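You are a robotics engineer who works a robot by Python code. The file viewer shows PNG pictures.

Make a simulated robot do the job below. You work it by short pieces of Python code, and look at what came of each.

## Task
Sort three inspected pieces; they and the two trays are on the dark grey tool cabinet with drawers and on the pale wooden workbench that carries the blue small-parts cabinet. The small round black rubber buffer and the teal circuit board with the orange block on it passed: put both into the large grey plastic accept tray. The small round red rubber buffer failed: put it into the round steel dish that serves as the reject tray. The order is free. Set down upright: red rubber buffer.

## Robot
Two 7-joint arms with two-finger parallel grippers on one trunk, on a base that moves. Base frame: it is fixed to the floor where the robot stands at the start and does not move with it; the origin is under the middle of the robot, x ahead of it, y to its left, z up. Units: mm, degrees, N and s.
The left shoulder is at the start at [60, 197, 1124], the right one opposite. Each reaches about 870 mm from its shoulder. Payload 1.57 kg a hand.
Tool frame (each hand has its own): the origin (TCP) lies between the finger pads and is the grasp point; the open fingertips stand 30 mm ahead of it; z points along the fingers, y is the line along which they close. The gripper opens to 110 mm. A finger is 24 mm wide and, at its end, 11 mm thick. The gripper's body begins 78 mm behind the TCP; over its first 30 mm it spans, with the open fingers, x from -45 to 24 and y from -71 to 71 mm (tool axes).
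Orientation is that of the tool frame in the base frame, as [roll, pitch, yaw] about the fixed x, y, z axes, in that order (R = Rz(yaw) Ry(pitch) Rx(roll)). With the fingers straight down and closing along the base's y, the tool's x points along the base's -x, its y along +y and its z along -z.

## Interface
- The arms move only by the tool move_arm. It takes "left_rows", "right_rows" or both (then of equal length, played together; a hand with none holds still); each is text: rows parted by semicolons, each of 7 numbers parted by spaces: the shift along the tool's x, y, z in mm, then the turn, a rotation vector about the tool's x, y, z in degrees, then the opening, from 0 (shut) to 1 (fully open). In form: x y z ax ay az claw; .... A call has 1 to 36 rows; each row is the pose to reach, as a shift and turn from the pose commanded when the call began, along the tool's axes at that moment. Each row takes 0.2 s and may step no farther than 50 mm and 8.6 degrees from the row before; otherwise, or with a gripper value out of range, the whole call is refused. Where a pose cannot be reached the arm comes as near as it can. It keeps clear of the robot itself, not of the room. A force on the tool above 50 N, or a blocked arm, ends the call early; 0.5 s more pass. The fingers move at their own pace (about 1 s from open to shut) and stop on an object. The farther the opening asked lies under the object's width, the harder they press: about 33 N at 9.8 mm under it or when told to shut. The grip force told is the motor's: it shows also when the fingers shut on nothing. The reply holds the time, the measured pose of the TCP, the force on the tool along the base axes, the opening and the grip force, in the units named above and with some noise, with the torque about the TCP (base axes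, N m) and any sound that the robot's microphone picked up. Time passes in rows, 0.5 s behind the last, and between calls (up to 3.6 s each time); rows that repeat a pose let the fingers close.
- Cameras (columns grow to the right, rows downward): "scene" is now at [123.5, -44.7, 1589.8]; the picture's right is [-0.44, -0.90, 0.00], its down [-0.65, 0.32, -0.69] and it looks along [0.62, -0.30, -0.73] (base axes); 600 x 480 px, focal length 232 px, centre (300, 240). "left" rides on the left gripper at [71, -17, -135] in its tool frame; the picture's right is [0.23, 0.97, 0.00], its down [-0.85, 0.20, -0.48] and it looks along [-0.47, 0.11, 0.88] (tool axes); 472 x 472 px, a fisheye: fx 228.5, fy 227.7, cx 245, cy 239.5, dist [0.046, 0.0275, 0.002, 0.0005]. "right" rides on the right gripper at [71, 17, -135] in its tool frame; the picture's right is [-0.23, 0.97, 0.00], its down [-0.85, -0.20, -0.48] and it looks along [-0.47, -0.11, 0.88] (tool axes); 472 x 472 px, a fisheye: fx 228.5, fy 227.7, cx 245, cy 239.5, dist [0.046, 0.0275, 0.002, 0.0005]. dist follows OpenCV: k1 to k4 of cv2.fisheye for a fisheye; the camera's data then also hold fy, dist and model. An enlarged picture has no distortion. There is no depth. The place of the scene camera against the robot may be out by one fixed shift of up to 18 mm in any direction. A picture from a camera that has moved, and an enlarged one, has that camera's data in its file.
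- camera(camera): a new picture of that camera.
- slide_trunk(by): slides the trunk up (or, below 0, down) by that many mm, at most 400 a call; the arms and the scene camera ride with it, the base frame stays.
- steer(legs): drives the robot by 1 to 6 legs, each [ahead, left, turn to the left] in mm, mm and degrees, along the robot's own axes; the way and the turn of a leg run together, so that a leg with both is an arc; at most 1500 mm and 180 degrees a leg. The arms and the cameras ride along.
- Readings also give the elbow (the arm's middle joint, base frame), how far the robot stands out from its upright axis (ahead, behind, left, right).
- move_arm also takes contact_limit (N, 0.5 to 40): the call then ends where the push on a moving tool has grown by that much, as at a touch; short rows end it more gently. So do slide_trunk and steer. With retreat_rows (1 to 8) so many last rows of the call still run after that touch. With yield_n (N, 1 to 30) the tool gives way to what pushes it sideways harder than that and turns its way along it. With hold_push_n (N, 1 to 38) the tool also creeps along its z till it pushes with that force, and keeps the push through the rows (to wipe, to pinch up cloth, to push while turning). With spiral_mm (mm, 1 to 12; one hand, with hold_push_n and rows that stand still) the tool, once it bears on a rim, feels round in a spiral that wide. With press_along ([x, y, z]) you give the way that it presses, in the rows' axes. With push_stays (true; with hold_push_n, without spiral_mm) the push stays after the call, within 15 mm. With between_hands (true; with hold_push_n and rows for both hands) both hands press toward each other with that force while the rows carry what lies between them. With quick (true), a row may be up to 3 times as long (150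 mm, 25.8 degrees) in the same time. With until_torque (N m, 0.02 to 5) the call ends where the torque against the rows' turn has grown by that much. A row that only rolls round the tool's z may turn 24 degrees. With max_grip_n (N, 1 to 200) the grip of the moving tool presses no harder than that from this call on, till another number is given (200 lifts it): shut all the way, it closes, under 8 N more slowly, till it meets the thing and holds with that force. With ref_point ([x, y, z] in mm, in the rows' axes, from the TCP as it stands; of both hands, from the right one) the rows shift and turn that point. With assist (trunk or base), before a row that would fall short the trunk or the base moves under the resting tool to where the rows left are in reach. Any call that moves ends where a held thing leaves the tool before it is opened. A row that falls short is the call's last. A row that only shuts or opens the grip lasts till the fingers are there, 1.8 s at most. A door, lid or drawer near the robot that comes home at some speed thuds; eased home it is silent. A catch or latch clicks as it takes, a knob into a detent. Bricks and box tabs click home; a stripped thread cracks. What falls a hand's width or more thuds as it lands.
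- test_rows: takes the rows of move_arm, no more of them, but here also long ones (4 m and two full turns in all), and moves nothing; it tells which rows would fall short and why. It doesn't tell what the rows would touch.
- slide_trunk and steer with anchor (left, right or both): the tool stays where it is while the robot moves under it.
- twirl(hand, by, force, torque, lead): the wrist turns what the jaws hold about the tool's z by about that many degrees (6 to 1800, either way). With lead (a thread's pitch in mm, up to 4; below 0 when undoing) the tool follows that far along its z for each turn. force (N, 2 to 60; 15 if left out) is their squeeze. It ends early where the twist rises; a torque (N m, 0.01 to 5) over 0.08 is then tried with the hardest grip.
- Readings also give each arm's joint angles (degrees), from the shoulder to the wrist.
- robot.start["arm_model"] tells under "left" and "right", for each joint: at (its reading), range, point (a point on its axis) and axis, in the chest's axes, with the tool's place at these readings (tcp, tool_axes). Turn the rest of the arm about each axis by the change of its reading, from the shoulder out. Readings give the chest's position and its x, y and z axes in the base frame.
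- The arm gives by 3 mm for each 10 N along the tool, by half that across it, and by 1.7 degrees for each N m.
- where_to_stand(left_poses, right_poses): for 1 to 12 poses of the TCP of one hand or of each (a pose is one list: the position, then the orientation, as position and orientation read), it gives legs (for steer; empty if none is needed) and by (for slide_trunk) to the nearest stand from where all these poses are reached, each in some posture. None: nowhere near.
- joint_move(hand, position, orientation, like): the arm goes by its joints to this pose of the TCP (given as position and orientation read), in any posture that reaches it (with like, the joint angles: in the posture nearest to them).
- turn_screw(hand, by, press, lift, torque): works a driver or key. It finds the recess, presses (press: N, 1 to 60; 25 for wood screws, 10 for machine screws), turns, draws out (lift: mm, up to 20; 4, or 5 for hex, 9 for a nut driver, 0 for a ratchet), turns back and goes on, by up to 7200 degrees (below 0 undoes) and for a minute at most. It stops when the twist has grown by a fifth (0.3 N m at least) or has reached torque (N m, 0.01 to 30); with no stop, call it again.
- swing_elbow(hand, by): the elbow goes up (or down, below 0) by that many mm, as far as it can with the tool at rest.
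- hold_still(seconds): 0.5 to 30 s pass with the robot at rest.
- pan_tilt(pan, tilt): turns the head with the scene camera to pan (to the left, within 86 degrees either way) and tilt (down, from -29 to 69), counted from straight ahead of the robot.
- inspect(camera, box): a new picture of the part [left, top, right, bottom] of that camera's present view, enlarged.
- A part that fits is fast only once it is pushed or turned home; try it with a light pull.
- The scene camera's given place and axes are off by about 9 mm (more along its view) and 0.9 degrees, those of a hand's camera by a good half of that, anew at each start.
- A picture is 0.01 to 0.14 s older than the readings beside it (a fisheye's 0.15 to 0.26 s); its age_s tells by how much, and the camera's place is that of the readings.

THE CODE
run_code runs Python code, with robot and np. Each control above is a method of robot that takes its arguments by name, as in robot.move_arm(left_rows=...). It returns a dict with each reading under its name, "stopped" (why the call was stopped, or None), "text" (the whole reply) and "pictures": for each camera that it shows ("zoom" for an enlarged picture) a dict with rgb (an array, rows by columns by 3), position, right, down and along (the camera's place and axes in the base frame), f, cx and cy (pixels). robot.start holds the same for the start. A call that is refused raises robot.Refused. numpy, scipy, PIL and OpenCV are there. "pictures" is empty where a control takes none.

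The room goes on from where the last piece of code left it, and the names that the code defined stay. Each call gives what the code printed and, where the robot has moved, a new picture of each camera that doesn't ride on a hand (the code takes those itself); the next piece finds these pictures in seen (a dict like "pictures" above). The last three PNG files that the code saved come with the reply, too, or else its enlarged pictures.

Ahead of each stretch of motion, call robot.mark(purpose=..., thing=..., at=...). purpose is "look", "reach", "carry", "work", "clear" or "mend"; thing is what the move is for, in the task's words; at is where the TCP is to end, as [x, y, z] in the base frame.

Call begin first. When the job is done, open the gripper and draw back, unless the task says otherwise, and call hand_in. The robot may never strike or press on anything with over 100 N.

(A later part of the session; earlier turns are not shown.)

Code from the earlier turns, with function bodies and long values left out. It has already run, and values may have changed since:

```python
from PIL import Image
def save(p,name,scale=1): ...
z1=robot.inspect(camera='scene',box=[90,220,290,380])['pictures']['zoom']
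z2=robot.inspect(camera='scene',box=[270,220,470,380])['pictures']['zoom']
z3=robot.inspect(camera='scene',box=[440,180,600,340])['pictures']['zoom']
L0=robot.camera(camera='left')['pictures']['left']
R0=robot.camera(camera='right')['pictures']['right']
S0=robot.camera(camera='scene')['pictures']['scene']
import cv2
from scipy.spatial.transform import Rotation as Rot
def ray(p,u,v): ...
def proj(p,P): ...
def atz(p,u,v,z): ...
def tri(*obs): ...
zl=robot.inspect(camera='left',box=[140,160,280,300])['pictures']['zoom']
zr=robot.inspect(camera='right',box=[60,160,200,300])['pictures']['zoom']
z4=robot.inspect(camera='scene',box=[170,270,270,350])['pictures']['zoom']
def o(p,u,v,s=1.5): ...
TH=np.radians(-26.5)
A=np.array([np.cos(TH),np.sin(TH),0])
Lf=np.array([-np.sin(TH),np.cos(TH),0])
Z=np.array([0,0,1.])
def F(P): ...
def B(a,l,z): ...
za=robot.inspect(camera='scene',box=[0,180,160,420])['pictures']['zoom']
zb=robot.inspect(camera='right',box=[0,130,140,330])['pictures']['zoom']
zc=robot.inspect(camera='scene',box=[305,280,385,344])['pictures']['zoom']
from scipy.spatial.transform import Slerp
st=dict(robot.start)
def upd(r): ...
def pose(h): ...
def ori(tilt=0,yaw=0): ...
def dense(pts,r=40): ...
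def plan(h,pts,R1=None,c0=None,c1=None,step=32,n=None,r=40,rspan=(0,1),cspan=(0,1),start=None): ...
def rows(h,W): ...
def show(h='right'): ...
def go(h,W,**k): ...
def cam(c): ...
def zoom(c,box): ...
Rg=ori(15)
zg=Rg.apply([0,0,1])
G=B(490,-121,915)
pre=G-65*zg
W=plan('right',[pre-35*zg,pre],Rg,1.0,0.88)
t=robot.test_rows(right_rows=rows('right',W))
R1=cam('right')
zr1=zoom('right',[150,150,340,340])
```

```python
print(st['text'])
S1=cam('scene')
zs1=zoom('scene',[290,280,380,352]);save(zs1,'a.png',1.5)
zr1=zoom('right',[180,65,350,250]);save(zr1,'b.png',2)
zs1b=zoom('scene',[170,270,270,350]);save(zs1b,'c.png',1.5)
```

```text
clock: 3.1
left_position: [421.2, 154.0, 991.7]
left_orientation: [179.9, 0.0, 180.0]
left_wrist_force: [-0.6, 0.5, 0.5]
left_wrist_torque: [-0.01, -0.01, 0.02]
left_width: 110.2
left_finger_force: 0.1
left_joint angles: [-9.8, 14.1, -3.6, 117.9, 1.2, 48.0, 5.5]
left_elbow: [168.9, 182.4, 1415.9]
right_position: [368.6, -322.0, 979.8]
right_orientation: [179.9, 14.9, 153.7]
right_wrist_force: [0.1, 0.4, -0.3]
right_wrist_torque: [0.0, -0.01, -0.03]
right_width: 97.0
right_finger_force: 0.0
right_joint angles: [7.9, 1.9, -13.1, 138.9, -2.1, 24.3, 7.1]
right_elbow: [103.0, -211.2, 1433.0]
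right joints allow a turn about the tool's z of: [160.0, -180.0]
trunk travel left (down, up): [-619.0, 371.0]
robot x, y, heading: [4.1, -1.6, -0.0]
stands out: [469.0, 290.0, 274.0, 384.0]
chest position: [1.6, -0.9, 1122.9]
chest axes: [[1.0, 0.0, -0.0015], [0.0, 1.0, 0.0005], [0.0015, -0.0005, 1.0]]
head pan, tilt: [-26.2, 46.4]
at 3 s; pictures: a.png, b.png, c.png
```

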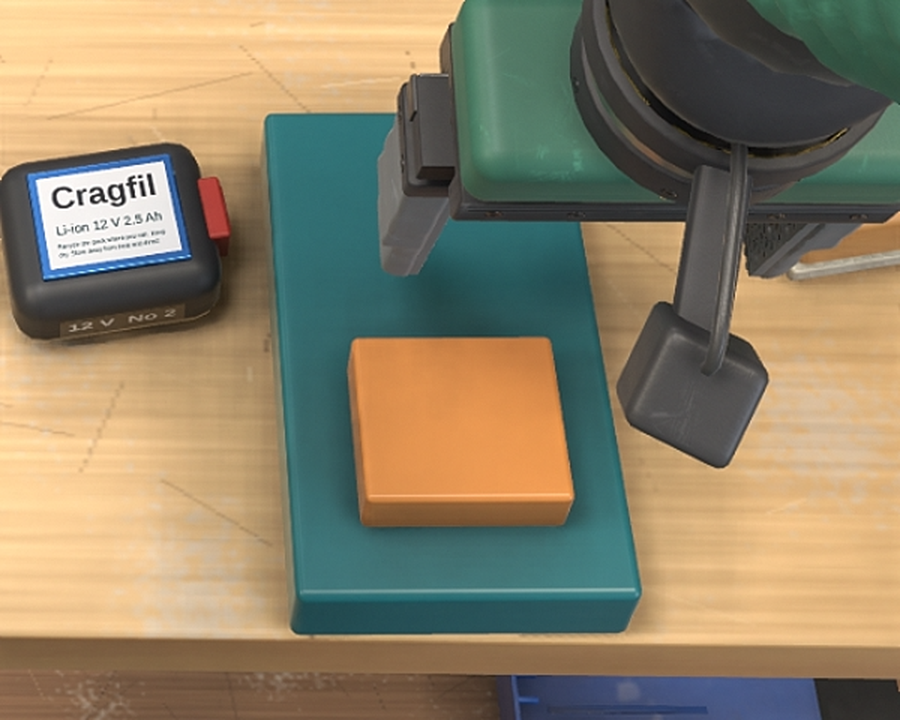

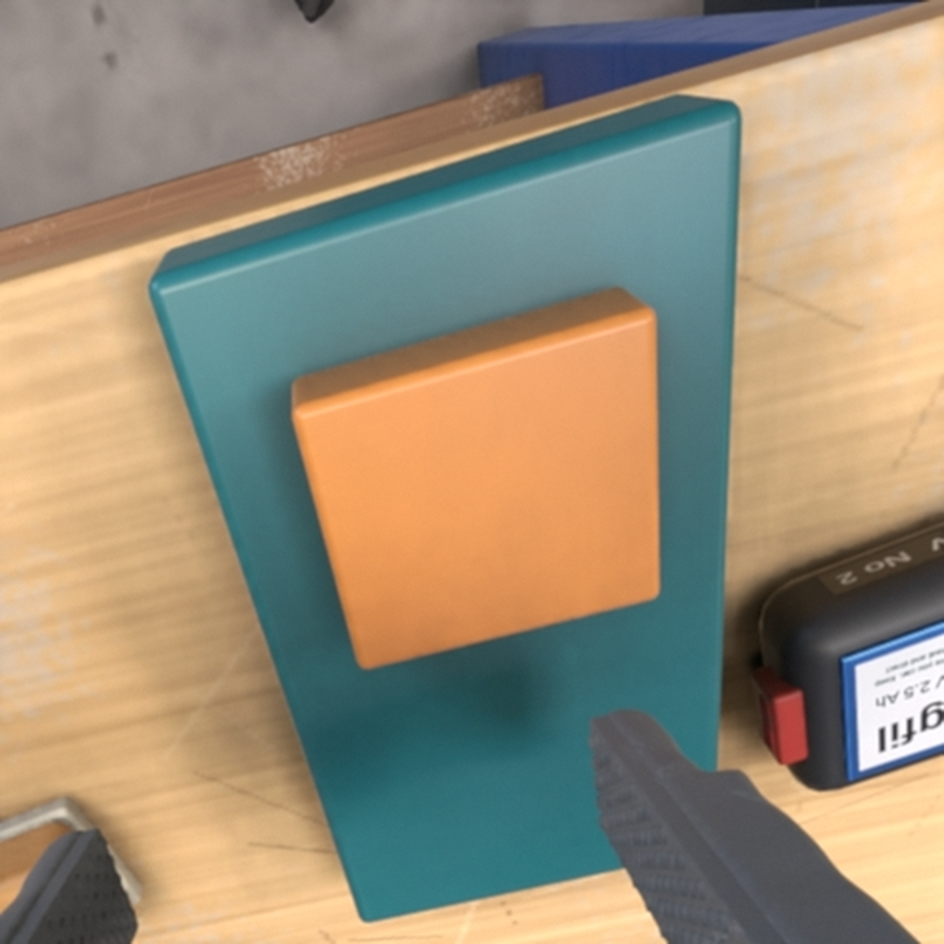

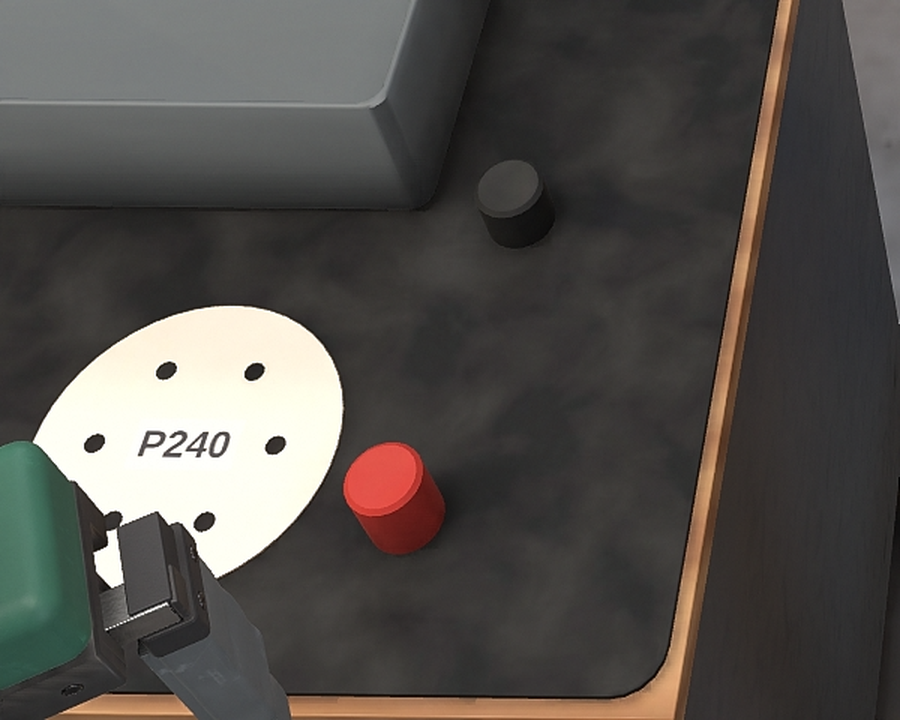

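```python
from scipy.optimize import least_squares
def tag(c,*ps):
    for p in ps: p['cam']=c
tag('scene',S0,S1,z1,z2,z3,z4,zs1,zs1b,za,zc);tag('left',L0,zl);tag('right',R0,R1,zr,zr1,zb)
def cam(c):
    p=robot.camera(camera=c)['pictures'][c];p['cam']=c;return p
def zoom(c,box):
    p=robot.inspect(camera=c,box=[int(b) for b in box])['pictures']['zoom'];p['cam']=c;return p
CAL={c:np.zeros(6) for c in('scene','left','right')}
def corr(p,cal=None):
    e=(cal or CAL)[p['cam']];M=np.c_[p['right'],p['down'],p['along']]
    q=dict(p);q['position']=p['position']+M@e[:3];M2=M@Rot.from_rotvec(e[3:],degrees=True).as_matrix()
    q['right'],q['down'],q['along']=M2.T;return q
OB={
'bcorner':[(z2,2,370),(L0,83,137.5),(R0,285.5,199),o(R1,882,135,2)],
'h1':[o(zl,350,541),o(z4,276,445)],'h2':[o(zl,428,518),o(z4,205,521)],
'red':[o(zl,250,465),o(z4,385,478)],
'black':[o(z4,512,188),o(R1,911,368,2)],
'oNL0':[o(zc,333,414),o(zr,452,338)],'oNR0':[o(zc,557,415),o(zr,260,302)],
'bNL0':[o(zc,256,516),o(zr,537,277)],'bNR0':[o(zc,629,520),o(zr,231,211)],
'bNLb0':[o(zc,249,563),o(zr,560,251)],'bNRb0':[o(zc,611,567),o(zr,284,189)],
'batNR':[o(zs1,193,259),o(zr1,842,659,2),o(zr,671,466)],
'batFR':[o(zs1,169,154),o(zr1,849,781,2),o(zr,675,549)],
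'batNL':[o(zs1,43,279),o(R1,789,341,2),o(R0,446,513,2)],
'oNR':[o(zs1,575,498),o(zr1,295,410,2)],'oNL':[o(zs1,365,498),o(zr1,657,309,2)],
'oFL':[o(zs1,352,338),o(zr1,660,598,2)],'oFR':[o(zs1,551,337),o(zr1,362,671,2)],
'bNR':[o(zs1,641,594),o(zr1,151,288,2)],'bNL':[o(zs1,295,594),o(zr1,740,102,2)],
'oNLb':[o(zs1,362,526),o(zr1,622,287,2)],'oNRb':[o(zs1,564,525),o(zr1,293,379,2)],
'bNLb':[o(zs1,293,633),o(zr1,679,94,2)],'bNRb':[o(zs1,626,631),o(zr1,166,251,2)],
'plate':[o(zb,207,271),o(R1,139,457,2)],
}
pR1=pose('right')
pR0=(np.array(robot.start['right_position']),Rot.from_euler('xyz',robot.start['right_orientation'],degrees=True))
pL0=(np.array(robot.start['left_position']),Rot.from_euler('xyz',robot.start['left_orientation'],degrees=True))
def tp(ps,v): return ps[0]+ps[1].apply(v)
for v in([8,-48.5,30],[-8,-48.5,30],[8,48.5,30],[-8,48.5,30]): print(v,proj(R1,tp(pR1,v))*2+.5,proj(zs1,tp(pR1,v))*1.5)
# finger-tip corners: (pose, x sign, y, obs)
FT=[(pR1,1,-48.5,o(R1,360,446,2)),(pR1,-1,-48.5,o(R1,379,489,2)),(pR1,1,48.5,o(R1,601,393,2)),
    (pR0,1,-55,o(R0,347,449,2)),(pR0,-1,-55,o(R0,366,493,2)),
    (pL0,1,55,o(L0,635,452,2)),(pL0,-1,55,o(L0,617,495,2)),(pL0,1,-55,o(L0,371,392,2)),
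    (pR1,1,48.5,o(zs1,420,273))]
def bundle(OB,FT,verbose=True):
    names=list(OB);x0=np.r_[np.zeros(18),8,np.concatenate([tri(*OB[n])[0] for n in names])]
    def ang(ob,P,cal):
        q=corr(ob[0],cal);oo,d=ray(q,ob[1],ob[2]);w=P-oo;dist=np.linalg.norm(w)
        return np.cross(w,d)/np.hypot(0.8,dist*0.0018)
    def res(x):
        cal={'scene':x[:6],'left':x[6:12],'right':x[12:18]}
        r=[x[:6]/[7,7,9,.6,.6,.6],x[6:12]/[3,3,4,.35,.35,.35],x[12:18]/[3,3,4,.35,.35,.35]]
        for i,n in enumerate(names):
            for ob in OB[n]: r.append(ang(ob,x[19+3*i:22+3*i],cal))
        for ps,sx,y,ob in FT: r.append(ang(ob,tp(ps,[sx*x[18],y,30]),cal)*.6)
        return np.concatenate(r)
    so=least_squares(res,x0,loss='soft_l1');x=so.x
    CAL.update({'scene':x[:6],'left':x[6:12],'right':x[12:18]})
    PT={n:x[19+3*i:22+3*i] for i,n in enumerate(names)}
    if verbose:
        print('cost',so.cost,'tip half',x[18]);print({k:v.round(2).tolist() for k,v in CAL.items()})
        for n in names: print(n,F(PT[n]),tri(*[(corr(ob[0]),ob[1],ob[2]) for ob in OB[n]])[1])
    return PT
PT=bundle(OB,FT)
```

```text
[8, -48.5, 30] [365.3 452.4] [724.9 241. ]
[-8, -48.5, 30] [378.2 485.7] [718.3 188. ]
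[8, 48.5, 30] [603.6 401.2] [403.2 240.1]
[-8, 48.5, 30] [608.4 438.2] [400.1 187.1]
cost 18.54575185449985 tip half 10.58378794733456
{'scene': [-4.6, -1.53, 4.85, 0.26, -0.18, -0.49], 'left': [-4.14, -0.72, -7.95, -0.07, -0.74, -1.94], 'right': [1.02, -0.05, 2.01, 0.07, -0.09, -0.13]}
bcorner [392.7 109.7 866.9] [0.9, 1.4, 1.1, 1.3]
h1 [503.2 380.3 779.7] [0.6, 0.6]
h2 [469.7 396.  784.1] [0.9, 0.9]
red [479.6 323.7 807.8] [0.8, 0.8]
black [632.6 319.4 764.2] [0.0, 0.0]
oNL0 [456.8 -84.  914.7] [0.2, 0.2]
oNR0 [ 456.3 -143.8  918. ] [0.1, 0.1]
bNL0 [436.8 -63.5 895.1] [0.1, 0.1]
bNR0 [ 436.5 -164.   896.8] [0.2, 0.2]
bNLb0 [435.2 -63.7 870.4] [0.5, 0.5]
bNRb0 [ 436.9 -164.9  866.4] [0.2, 0.2]
batNR [499.4  -7.6 902.3] [0.6, 0.5, 0.5]
batFR [537.2  -0.9 903.1] [0.8, 0.3, 0.8]
batNL [490.3  39.2 900.9] [1.2, 0.5, 1.7]
oNR [ 413.4 -116.   925.6] [0.3, 0.3]
oNL [413.4 -56.2 922.2] [0.1, 0.1]
oFL [463.1 -55.5 922.1] [0.2, 0.2]
oFR [ 462.7 -115.5  925.2] [0.1, 0.1]
bNR [ 395.6 -136.8  900.7] [0.2, 0.2]
bNL [393.1 -36.9 900.8] [0.6, 0.6]
oNLb [413.3 -56.9 903.2] [0.1, 0.1]
oNRb [ 413.9 -116.4  904.3] [0.0, 0.0]
bNLb [392.7 -37.9 872.5] [0.4, 0.4]
bNRb [ 393.7 -135.9  877.2] [0.3, 0.3]
plate [ 488.3 -368.7  871.1] [1.4, 1.4]
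at 3 s; pictures: none, as the robot has not moved
```

```python
for n in('bcorner','batNR','batFR','batNL','plate'):
    ob=[x for x in OB[n] if x[0]['cam']=='right'];P,e=tri(*ob);print(n,F(P),e)
PT=bundle(OB,[f for f in FT if f[3][0]['cam']=='right'])
def ortho(p,z,a0,a1,l0,l1,s=2):
    aa,ll=np.meshgrid(np.arange(a1,a0,-1/s),np.arange(l1,l0,-1/s),indexing='ij')
    P=aa[...,None]*A+ll[...,None]*Lf+z*Z;d=P-p['position'];x,y,w=d@p['right'],d@p['down'],d@p['along']
    if p.get('model')=='fisheye':
        r=np.hypot(x,y);t=np.arctan2(r,w);k=p['dist'];td=t*(1+k[0]*t**2+k[1]*t**4+k[2]*t**6+k[3]*t**8)
        u=p['cx']+p['f']*td*x/r;v=p['cy']+p['fy']*td*y/r
    else: u=p['cx']+p['f']*x/w;v=p['cy']+p['f']*y/w
    return cv2.remap(p['rgb'],u.astype('f4'),v.astype('f4'),cv2.INTER_CUBIC)
Image.fromarray(np.vstack([ortho(p,865,370,640,-450,130,1.7) for p in(R0,R1)])).save('a.png')
zf=zoom('right',[160,170,330,270]);save(zf,'b.png',2)
zfl=zoom('left',[160,170,330,270]);save(zfl,'c.png',2)
for v in([8,-48.5,30],[-8,-48.5,30],[8,48.5,30],[-8,48.5,30]): print(v,proj(zf,tp(pR1,v))*2+.5)
for v in([8,-55,30],[-8,-55,30],[8,55,30],[-8,55,30]): print(v,proj(zfl,tp(pose('left'),v))*2+.5)
```

```text
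bcorner [391.6 107.1 873. ] [0.4, 0.4]
batNR [498.5  -8.  904.4] [0.1, 0.1]
batFR [536.4  -1.5 905.3] [0.7, 0.7]
batNL [488.1  38.  903.9] [0.8, 0.8]
plate [ 482.5 -358.1  880.7] [1.5, 1.5]
cost 13.212052805808433 tip half 10.743688844336202
{'scene': [-3.18, -1.72, 4.27, 0.29, -0.24, -0.25], 'left': [-13.34, 5.0, -10.06, -0.13, -0.3, -0.26], 'right': [1.17, 0.03, 0.88, -0.01, -0.08, 0.01]}
bcorner [392.5 109.2 869.9] [0.3, 0.6, 0.7, 0.6]
h1 [491.5 368.4 809.4] [0.6, 0.6]
h2 [457.1 381.3 819.8] [0.4, 0.4]
red [472.  316.7 829.9] [1.1, 1.1]
black [633.3 319.8 766.2] [0.2, 0.2]
oNL0 [456.1 -83.6 916.2] [0.3, 0.3]
oNR0 [ 455.5 -143.3  919.4] [0.0, 0.0]
bNL0 [436.1 -63.  896.8] [0.2, 0.2]
bNR0 [ 435.6 -163.3  898.4] [0.2, 0.2]
bNLb0 [434.4 -63.  872.5] [0.4, 0.4]
bNRb0 [ 436.  -164.1  868.2] [0.2, 0.2]
batNR [498.9  -7.5 903.9] [0.6, 0.6, 0.5]
batFR [536.7  -0.8 904.7] [0.7, 0.3, 0.7]
batNL [490.   39.4 902.4] [1.3, 0.5, 1.8]
oNR [ 413.  -115.6  926.4] [0.3, 0.3]
oNL [413.  -55.9 923.5] [0.1, 0.1]
oFL [462.6 -55.2 923.5] [0.2, 0.2]
oFR [ 461.9 -115.1  926.7] [0.1, 0.1]
bNR [ 395.3 -136.3  901.3] [0.1, 0.1]
bNL [392.8 -36.5 902. ] [0.6, 0.6]
oNLb [413.  -56.4 904.3] [0.1, 0.1]
oNRb [ 413.6 -115.9  904.9] [0.0, 0.0]
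bNLb [392.5 -37.4 873.6] [0.4, 0.4]
bNRb [ 393.4 -135.4  877.6] [0.2, 0.2]
plate [ 488.3 -370.1  870.3] [1.3, 1.3]
[8, -48.5, 30] [139.8 510.4]
[-8, -48.5, 30] [175.5 599. ]
[8, 48.5, 30] [773.4 373.1]
[-8, 48.5, 30] [784.8 472.6]
[8, -55, 30] [ 96.5 345.9]
[-8, -55, 30] [ 88.  447.2]
[8, 55, 30] [818.6 504.6]
[-8, 55, 30] [782.3 593.3]
at 3 s; pictures: a.png, b.png, c.png
```

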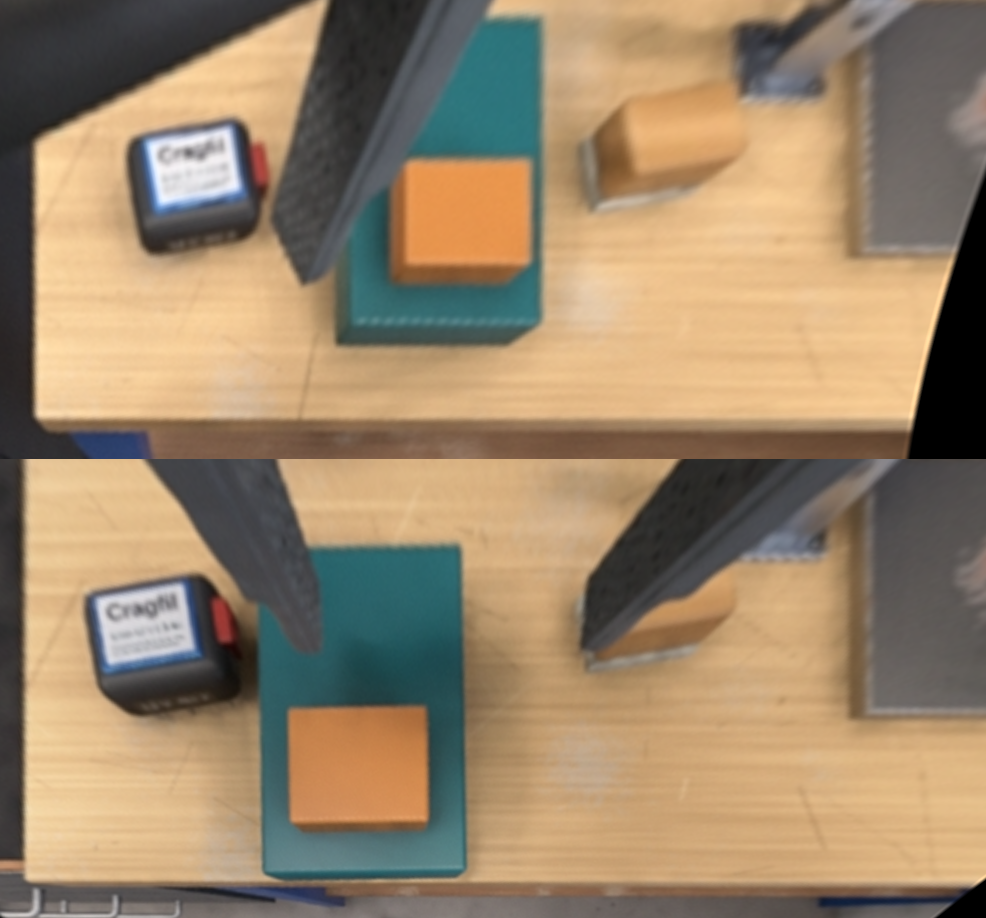

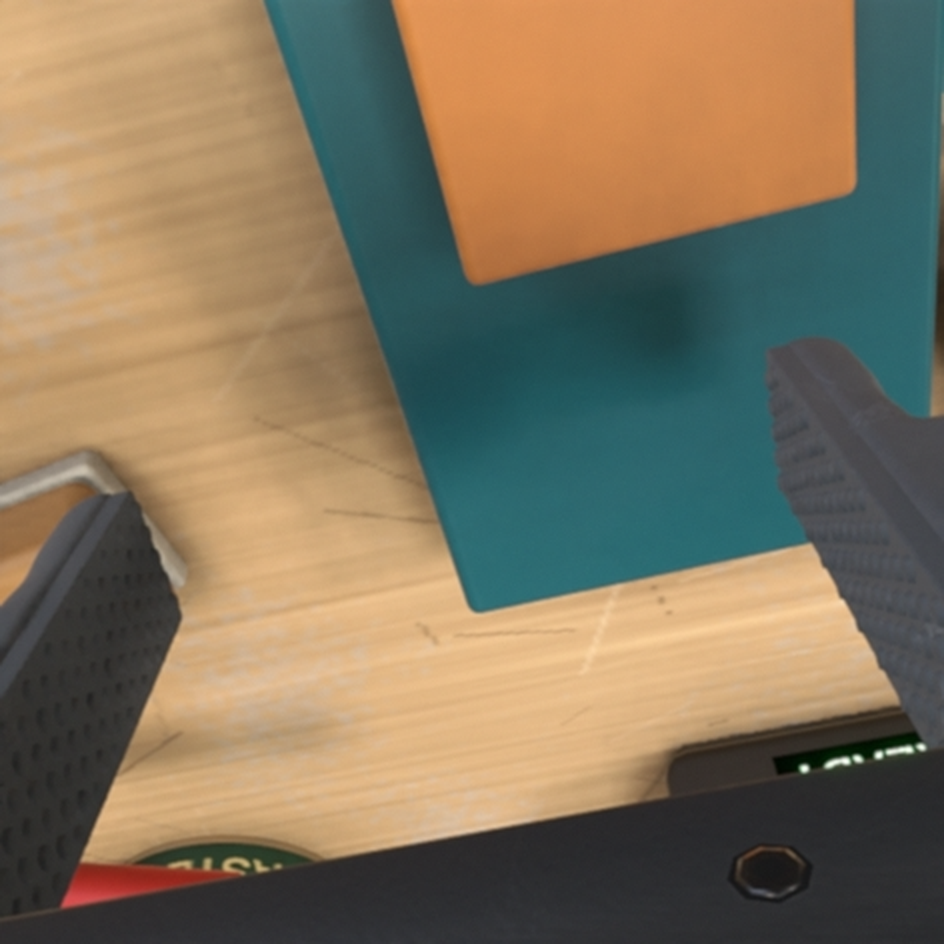

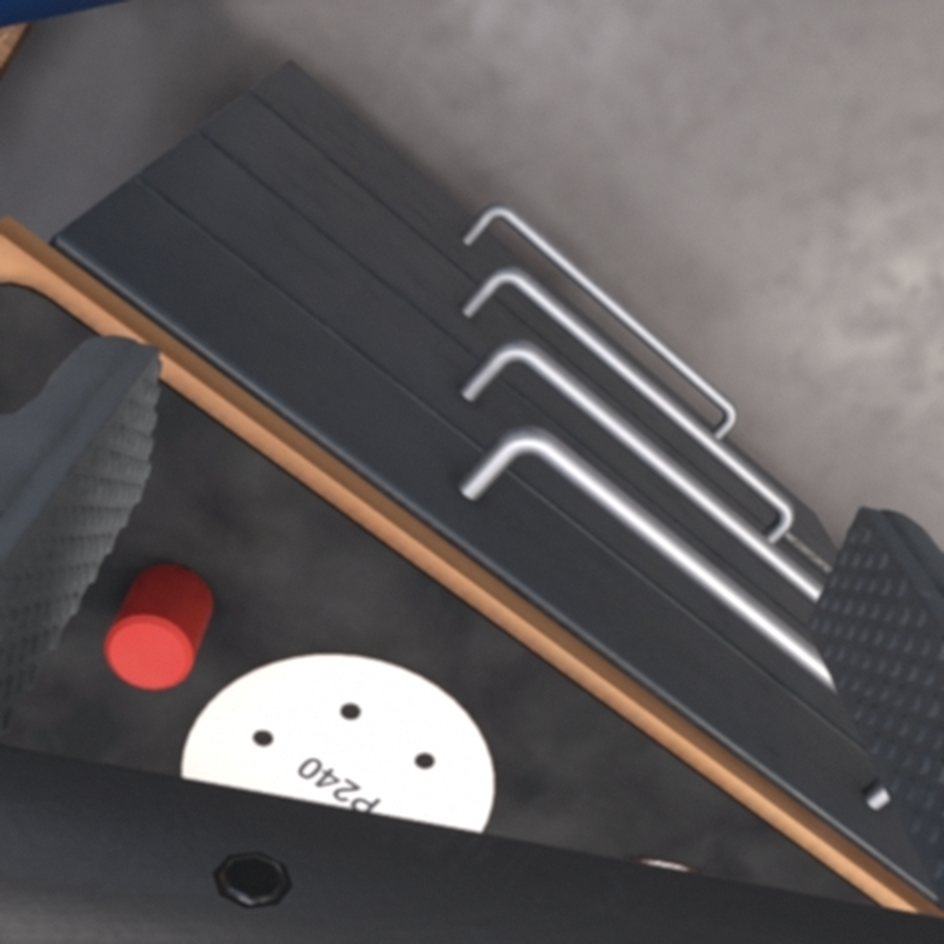

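```python
for n in('h1','h2','red','plate'): OB.pop(n)
OB['bcorner']=[x for x in OB['bcorner'] if x[0]['cam']!='left']
FT=[(pR1,1,-48.5,o(zf,129,491,2)),(pR1,-1,-48.5,o(zf,181,611,2)),(pR1,1,48.5,o(zf,767,350,2)),(pR1,-1,48.5,o(zf,780,490,2))]
PT=bundle(OB,FT,False)
print(CAL,[F(PT[n]) for n in('oNR','oNL','oFL','oFR','bNR','bNL','bcorner')])
G=B(442,-85.5,935)
robot.mark(purpose='reach',thing='teal circuit board with the orange block',at=G.round(0).tolist())
W=plan('right',[B(440,-85.5,964)],Rg,0.88,0.78,n=4)
go('right',W)
R2=cam('right');pR2=pose('right');save(R2,'a.png',2)
zr2=zoom('right',[150,100,340,300]);save(zr2,'b.png',2)
for n in('oNR','oNL','oFL','oFR','bNR','bNL'): print(n,proj(corr(zr2),PT[n])*2+.5)
```

```text
{'scene': array([-1.6, -1.6,  3.8,  0.3, -0.3, -0.2]), 'left': array([-0., -0., -0., -0., -0.,  0.]), 'right': array([ 0.6,  0.4, -0.7, -0. , -0. ,  0.1])} [array([ 411.7, -115.7,  929. ]), array([411.9, -56.3, 925.6]), array([461.5, -55.6, 925.4]), array([ 460.9, -115.3,  928.3]), array([ 394.2, -136.3,  903.9]), array([391.9, -36.9, 904.2]), array([391.6, 107.8, 873.6])]
t 4.5 stopped None pos [354.0, -271.4, 963.8] F [437.9 -84.9 963.8] ori [-179.9, 15.2, 153.4] force [-0.6, 0.1, 0.8] tq [0.01, 0.03, -0.01] w 85.1 grip 0.0 q [2.1, 0.1, -8.4, 145.3, -12.5, 20.5, 27.4]
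oNR [249.1 463.4]
oNL [579.3 375.6]
oFL [617.4 593.4]
oFR [340.8 659. ]
bNR [123.5 337. ]
bNL [656.4 184.5]
at 5 s; pictures: scene, a.png, b.png
```

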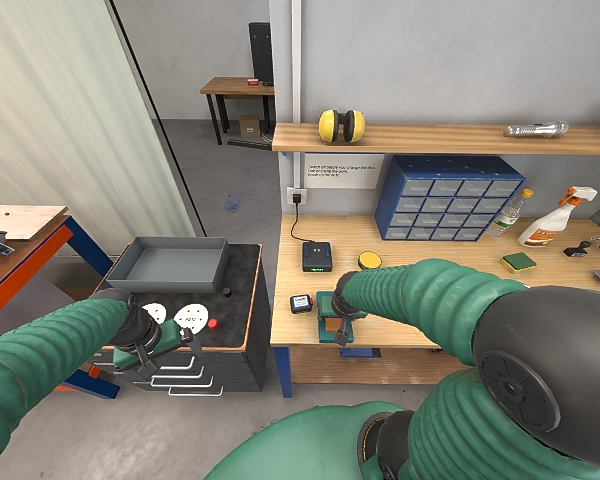

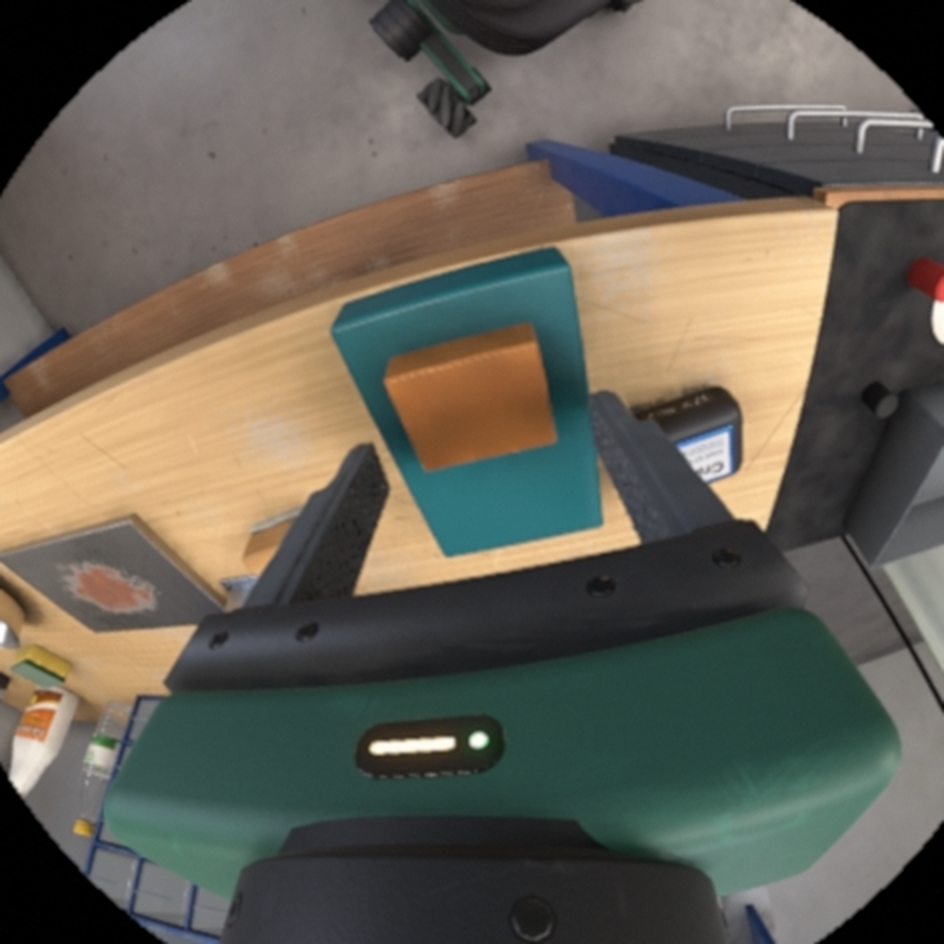

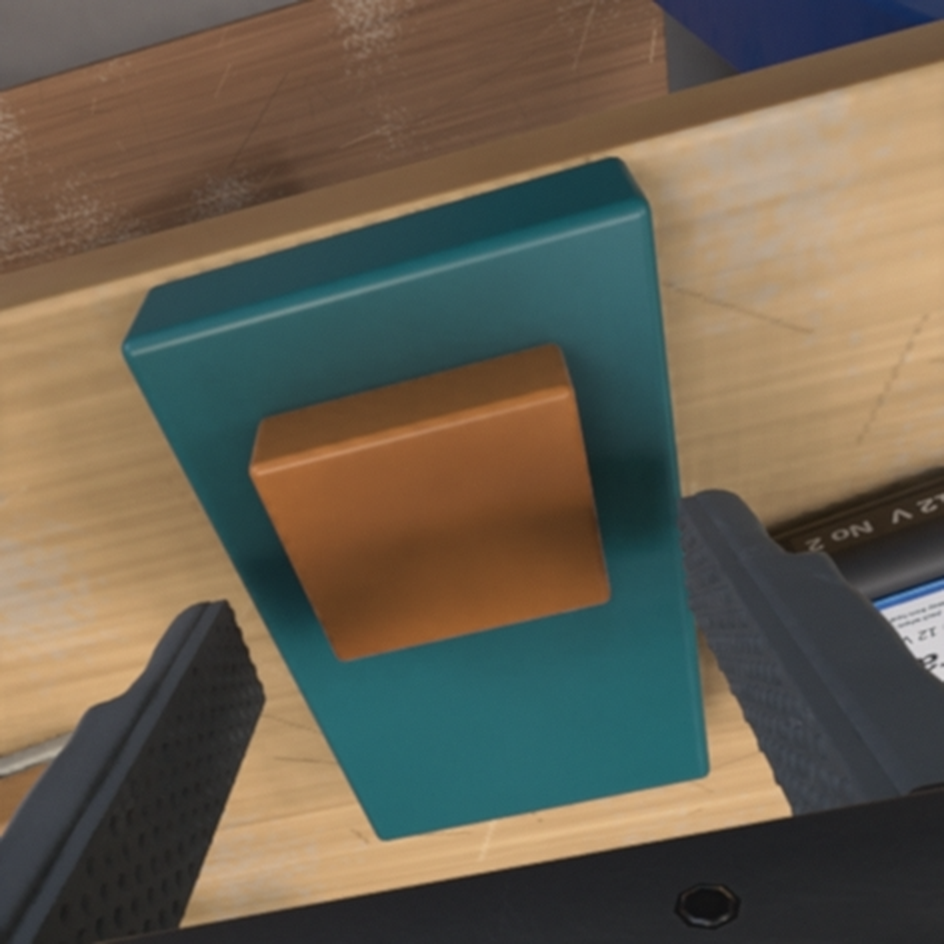

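```python
for n,(u,v) in {'oNR':(250,468),'oNL':(574,391),'oFL':(610,599),'oFR':(339,662),'bNR':(123,350),'bNL':(651,203),'oNLb':(560,343),'oNRb':(259,419),'bNLb':(620,155),'bNRb':(150,288)}.items():
    OB[n].append(o(zr2,u,v,2));print(n,F(tri(*OB[n][1:])[0]))
OB['bFR']=[o(zr1,362,923,2),o(zr2,379,841,2)]
OB['bFL']=[o(zs1,266,114),o(zr2,709,776,2)]
OB['bcorner'].append(o(R2,838,208,2));OB['black'].append(o(R2,887,405,2))
PT=bundle(OB,FT)
```

```text
oNR [ 411.5 -116.   930.2]
oNL [410.2 -58.9 932.6]
oFL [458.5 -57.9 929.8]
oFR [ 459.7 -115.7  929.9]
bNR [ 393.6 -135.4  910.6]
bNL [390.8 -40.7 913. ]
oNLb [410.7 -58.9 912.9]
oNRb [ 411.1 -116.1  913.4]
bNLb [390.8 -41.1 884.8]
bNRb [ 392.1 -134.7  885.9]
cost 10.525691576501696 tip half 11.244965238266218
{'scene': [-0.65, -0.52, 9.92, 0.27, -0.16, -0.04], 'left': [0.0, 0.0, -0.0, 0.0, -0.0, -0.0], 'right': [1.54, 0.16, -2.91, -0.06, -0.37, 0.19]}
bcorner [391.4 105.9 876.6] [0.6, 0.8, 0.4, 0.9]
black [630.9 312.6 771.8] [0.2, 1.2, 1.4]
oNL0 [453.6 -84.7 921.1] [0.2, 0.2]
oNR0 [ 451.7 -143.   926.2] [0.0, 0.0]
bNL0 [434.4 -64.5 900.6] [0.3, 0.3]
bNR0 [ 431.8 -162.5  905.8] [0.3, 0.3]
bNLb0 [432.6 -64.4 876.8] [0.3, 0.3]
bNRb0 [ 432.1 -163.1  876.3] [0.1, 0.1]
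batNR [495.7  -9.1 909.4] [0.9, 0.1, 0.9]
batFR [532.9  -2.8 910.3] [0.8, 0.6, 1.3]
batNL [487.   37.1 907.8] [1.4, 0.3, 1.4]
oNR [ 409.8 -115.1  932.7] [0.7, 0.3, 0.4]
oNL [409.4 -57.5 933.4] [0.5, 0.5, 0.6]
oFL [458.1 -57.  930.9] [0.3, 0.4, 0.6]
oFR [ 458.3 -115.1  932.1] [0.4, 0.3, 0.1]
bNR [ 391.8 -134.6  912.2] [0.6, 0.3, 0.6]
bNL [390.5 -38.6 912. ] [0.8, 1.0, 0.9]
oNLb [409.6 -57.8 914.1] [0.4, 0.3, 0.6]
oNRb [ 409.4 -115.2  915.7] [0.1, 0.0, 0.2]
bNLb [390.3 -39.2 883.7] [0.5, 0.8, 0.8]
bNRb [ 390.4 -134.   887.4] [0.7, 0.4, 0.6]
bFR [ 545.6 -133.8  912. ] [0.1, 0.1]
bFL [549.3 -36.9 907.8] [0.9, 0.9]
at 5 s; pictures: none, as the robot has not moved
```

```python
G=B(440,-86,936)
robot.mark(purpose='reach',thing='teal circuit board with the orange block',at=G.round(0).tolist())
W=plan('right',[G],Rg,0.78,0.72,n=5)
r=go('right',W,contact_limit=3)
zr3=zoom('right',[150,100,340,300]);save(zr3,'b.png',2)
```

```text
t 6.4 stopped stopped in row 5 (right hand): the force on the tool changed by as much as was asked; the commanded pose now lies on the row's line, as far along as the tool got pos [357.4, -269.4, 942.0] F [440.1 -81.6 942. ] ori [-180.0, 15.1, 153.4] force [0.0, -0.2, 1.5] tq [0.07, -0.01, 0.02] w 78.7 grip 0.2 q [2.2, 4.8, -8.6, 146.0, -13.3, 15.1, 28.4]
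at 6 s; pictures: scene, b.png
```

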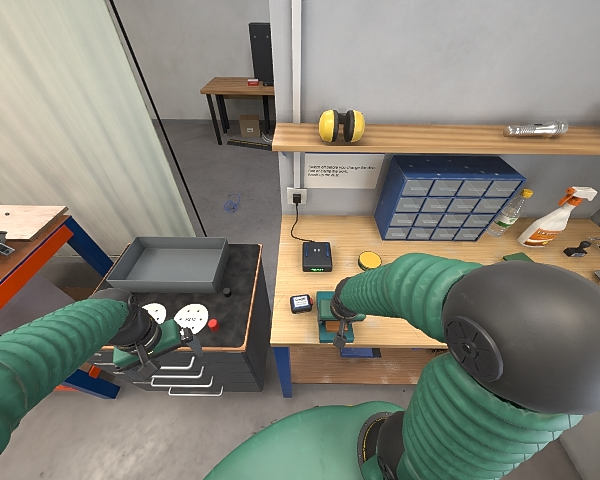

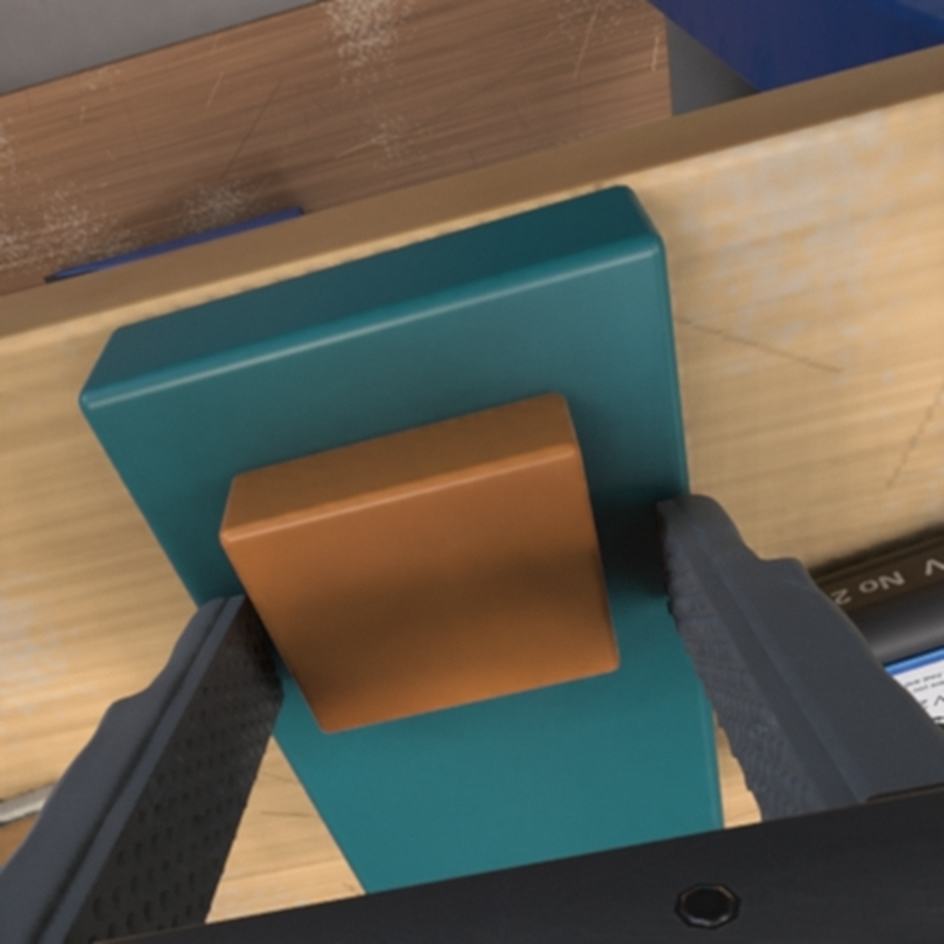

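```python
p,R=pose('right');q=p+B(2,0,1.5)
r=go('right',[(q,R,0.68),(q,R,0.0)],max_grip_n=30)
zr4=zoom('right',[150,100,340,300]);save(zr4,'b.png',2)
```

```text
t 7.4 stopped None pos [358.8, -272.3, 943.3] F [442.6 -83.6 943.3] ori [-179.9, 14.9, 153.3] force [-0.8, 0.9, 1.9] tq [-0.03, 0.02, -0.01] w 59.7 grip 33.0 q [2.7, 5.0, -8.5, 145.4, -12.3, 15.6, 27.2]
at 7 s; pictures: scene, b.png
```

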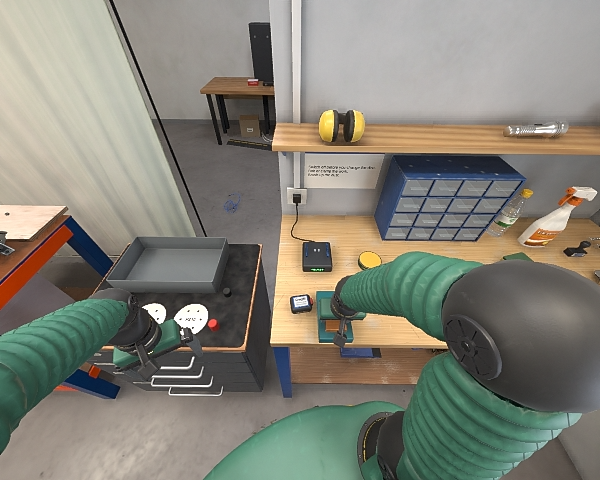

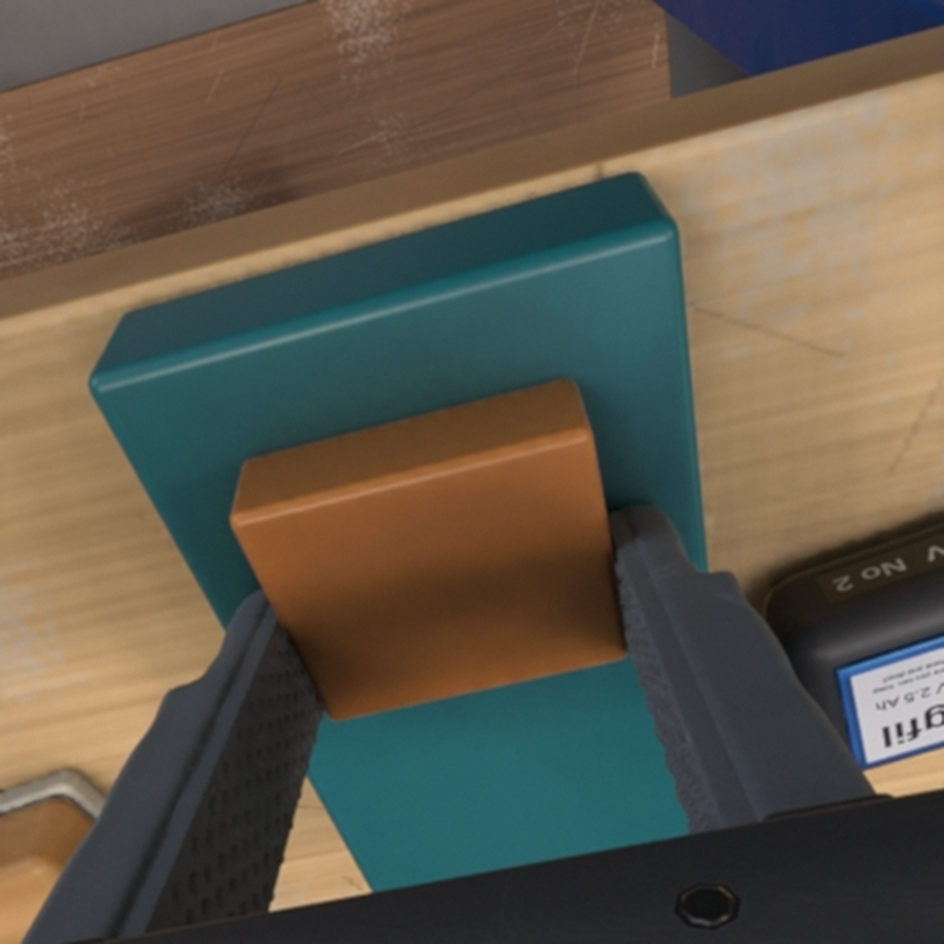

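```python
robot.mark(purpose='carry',thing='teal circuit board with the orange block',at=B(720,520,812).round(0).tolist())
p,R=pose('right')
W=plan('right',[p+B(3,0,40),p+B(15,0,80)],R,0,0,n=6)
go('right',W)
zr5=zoom('right',[150,100,340,300]);save(zr5,'b.png',2)
def ctri(*obs):
    P,e=tri(*[(corr(x[0]),x[1],x[2]) for x in obs]);return F(P),e
print('handle2',ctri((z1,332,469),o(R2,863,123,2),o(R1,879,99,2)))
print('handle3',ctri(o(za,636,615),o(R2,793,116,2),o(R1,807,94,2)))
print('handle4',ctri(o(za,664,643),o(R2,729,110,2),o(R1,742,93,2)))
print('cab corner',ctri(o(z4,675,716),o(R2,829,203,2)))
print('tray rim NR',ctri(o(z4,380,104),o(R2,937,392,2)))
```

```text
t 9.1 stopped None pos [371.6, -279.1, 1024.5] F [ 457.1  -84.  1024.5] ori [-179.8, 15.0, 153.3] force [0.1, -0.1, -1.6] tq [-0.01, 0.04, 0.0] w 59.7 grip 32.8 q [3.2, -6.1, -8.3, 137.0, -8.5, 34.7, 21.6]
handle2 (array([381.7, 412. , 546.1]), [0.7, 1.4, 1.4])
handle3 (array([381.9, 406.1, 405. ]), [0.8, 2.3, 1.6])
handle4 (array([382.6, 415.7, 196.4]), [1.6, 2.7, 2.4])
cab corner (array([423.4, 210.3, 738.6]), [4.0, 4.0])
tray rim NR (array([644.5, 380. , 781.6]), [20.4, 20.4])
at 9 s; pictures: scene, b.png
```

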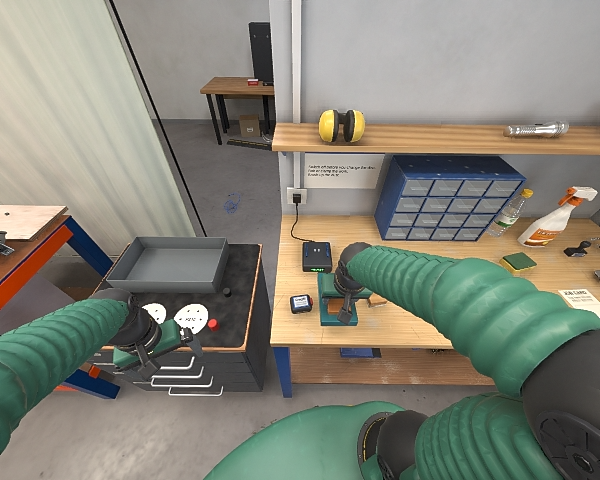

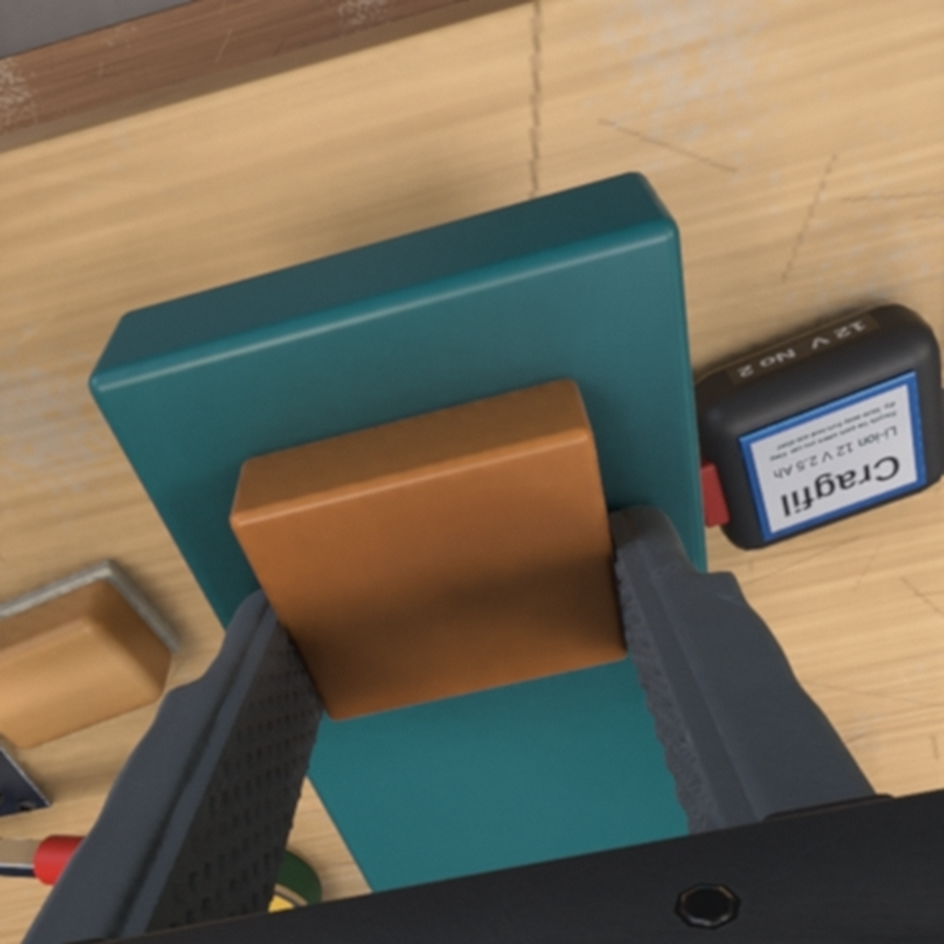

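```python
def leg_to(a,l,hd=-26.5):
    x,y,h=st['robot x, y, heading'];c=B(a,l,0)[:2]-[x,y];dth=np.radians(hd-h)
    r2=lambda t:np.array([[np.cos(t),-np.sin(t)],[np.sin(t),np.cos(t)]])
    v=r2(-np.radians(h)-dth/2)@c/np.sinc(dth/2/np.pi)
    P=np.array([x,y]);mx=[]
    for i in range(100):
        t=np.radians(h)+dth*(i+.5)/100;P=P+r2(t)@v/100
        if i%10==9: mx.append(F([*(P+r2(t)@[290,-275]),0])[:2].round())
    return [float(v[0]),float(v[1]),float(np.degrees(dth))],np.array(mx)
leg,mx=leg_to(35,565);print(leg,mx.T)
assert mx[:,0].max()<385
r=upd(robot.steer(legs=[leg]));print(r['text']);print(F([*st['robot x, y, heading'][:2],0]));show()
S2=cam('scene');save(S2,'a.png',2);R3=cam('right');save(R3,'b.png',2)
```

```text
[160.63688959510628, 547.4212147099023, -26.5] [[372. 360. 349. 340. 333. 327. 324. 323. 323. 326.]
 [-77. -37.   3.  43.  84. 125. 166. 208. 249. 291.]]
clock: 12.8
left_position: [729.9, 447.4, 991.8]
left_orientation: [180.0, -0.1, 153.7]
left_wrist_force: [0.4, -0.1, -0.6]
left_wrist_torque: [0.0, 0.02, -0.01]
left_width: 110.2
left_finger_force: 0.1
left_joint angles: [-9.8, 14.1, -3.6, 117.9, 1.2, 48.0, 5.5]
left_elbow: [514.7, 583.4, 1419.0]
right_position: [492.9, 80.8, 1024.4]
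right_orientation: [-179.9, 14.9, 127.1]
right_wrist_force: [0.5, 0.1, -1.6]
right_wrist_torque: [0.04, 0.0, 0.0]
right_width: 59.5
right_finger_force: 33.0
right_joint angles: [3.2, -6.1, -8.2, 137.2, -8.5, 34.6, 21.6]
right_elbow: [248.0, 287.0, 1436.7]
trunk travel left (down, up): [-619.0, 371.0]
robot x, y, heading: [281.5, 496.2, -26.6]
stands out: [469.0, 303.0, 304.0, 330.0]
chest position: [283.3, 495.3, 1122.9]
chest axes: [[0.8968, -0.4424, -0.0017], [0.4424, 0.8968, 0.0001], [0.0015, -0.0008, 1.0]]
head pan, tilt: [-26.2, 46.4]
[ 30.5 569.7   0. ]
t 12.8 stopped None pos [492.9, 80.8, 1024.4] F [ 405.1  292.2 1024.4] ori [-179.9, 14.9, 127.1] force [0.5, 0.1, -1.6] tq [0.04, 0.0, 0.0] w 59.5 grip 33.0 q [3.2, -6.1, -8.2, 137.2, -8.5, 34.6, 21.6]
at 13 s; pictures: scene, a.png, b.png
```

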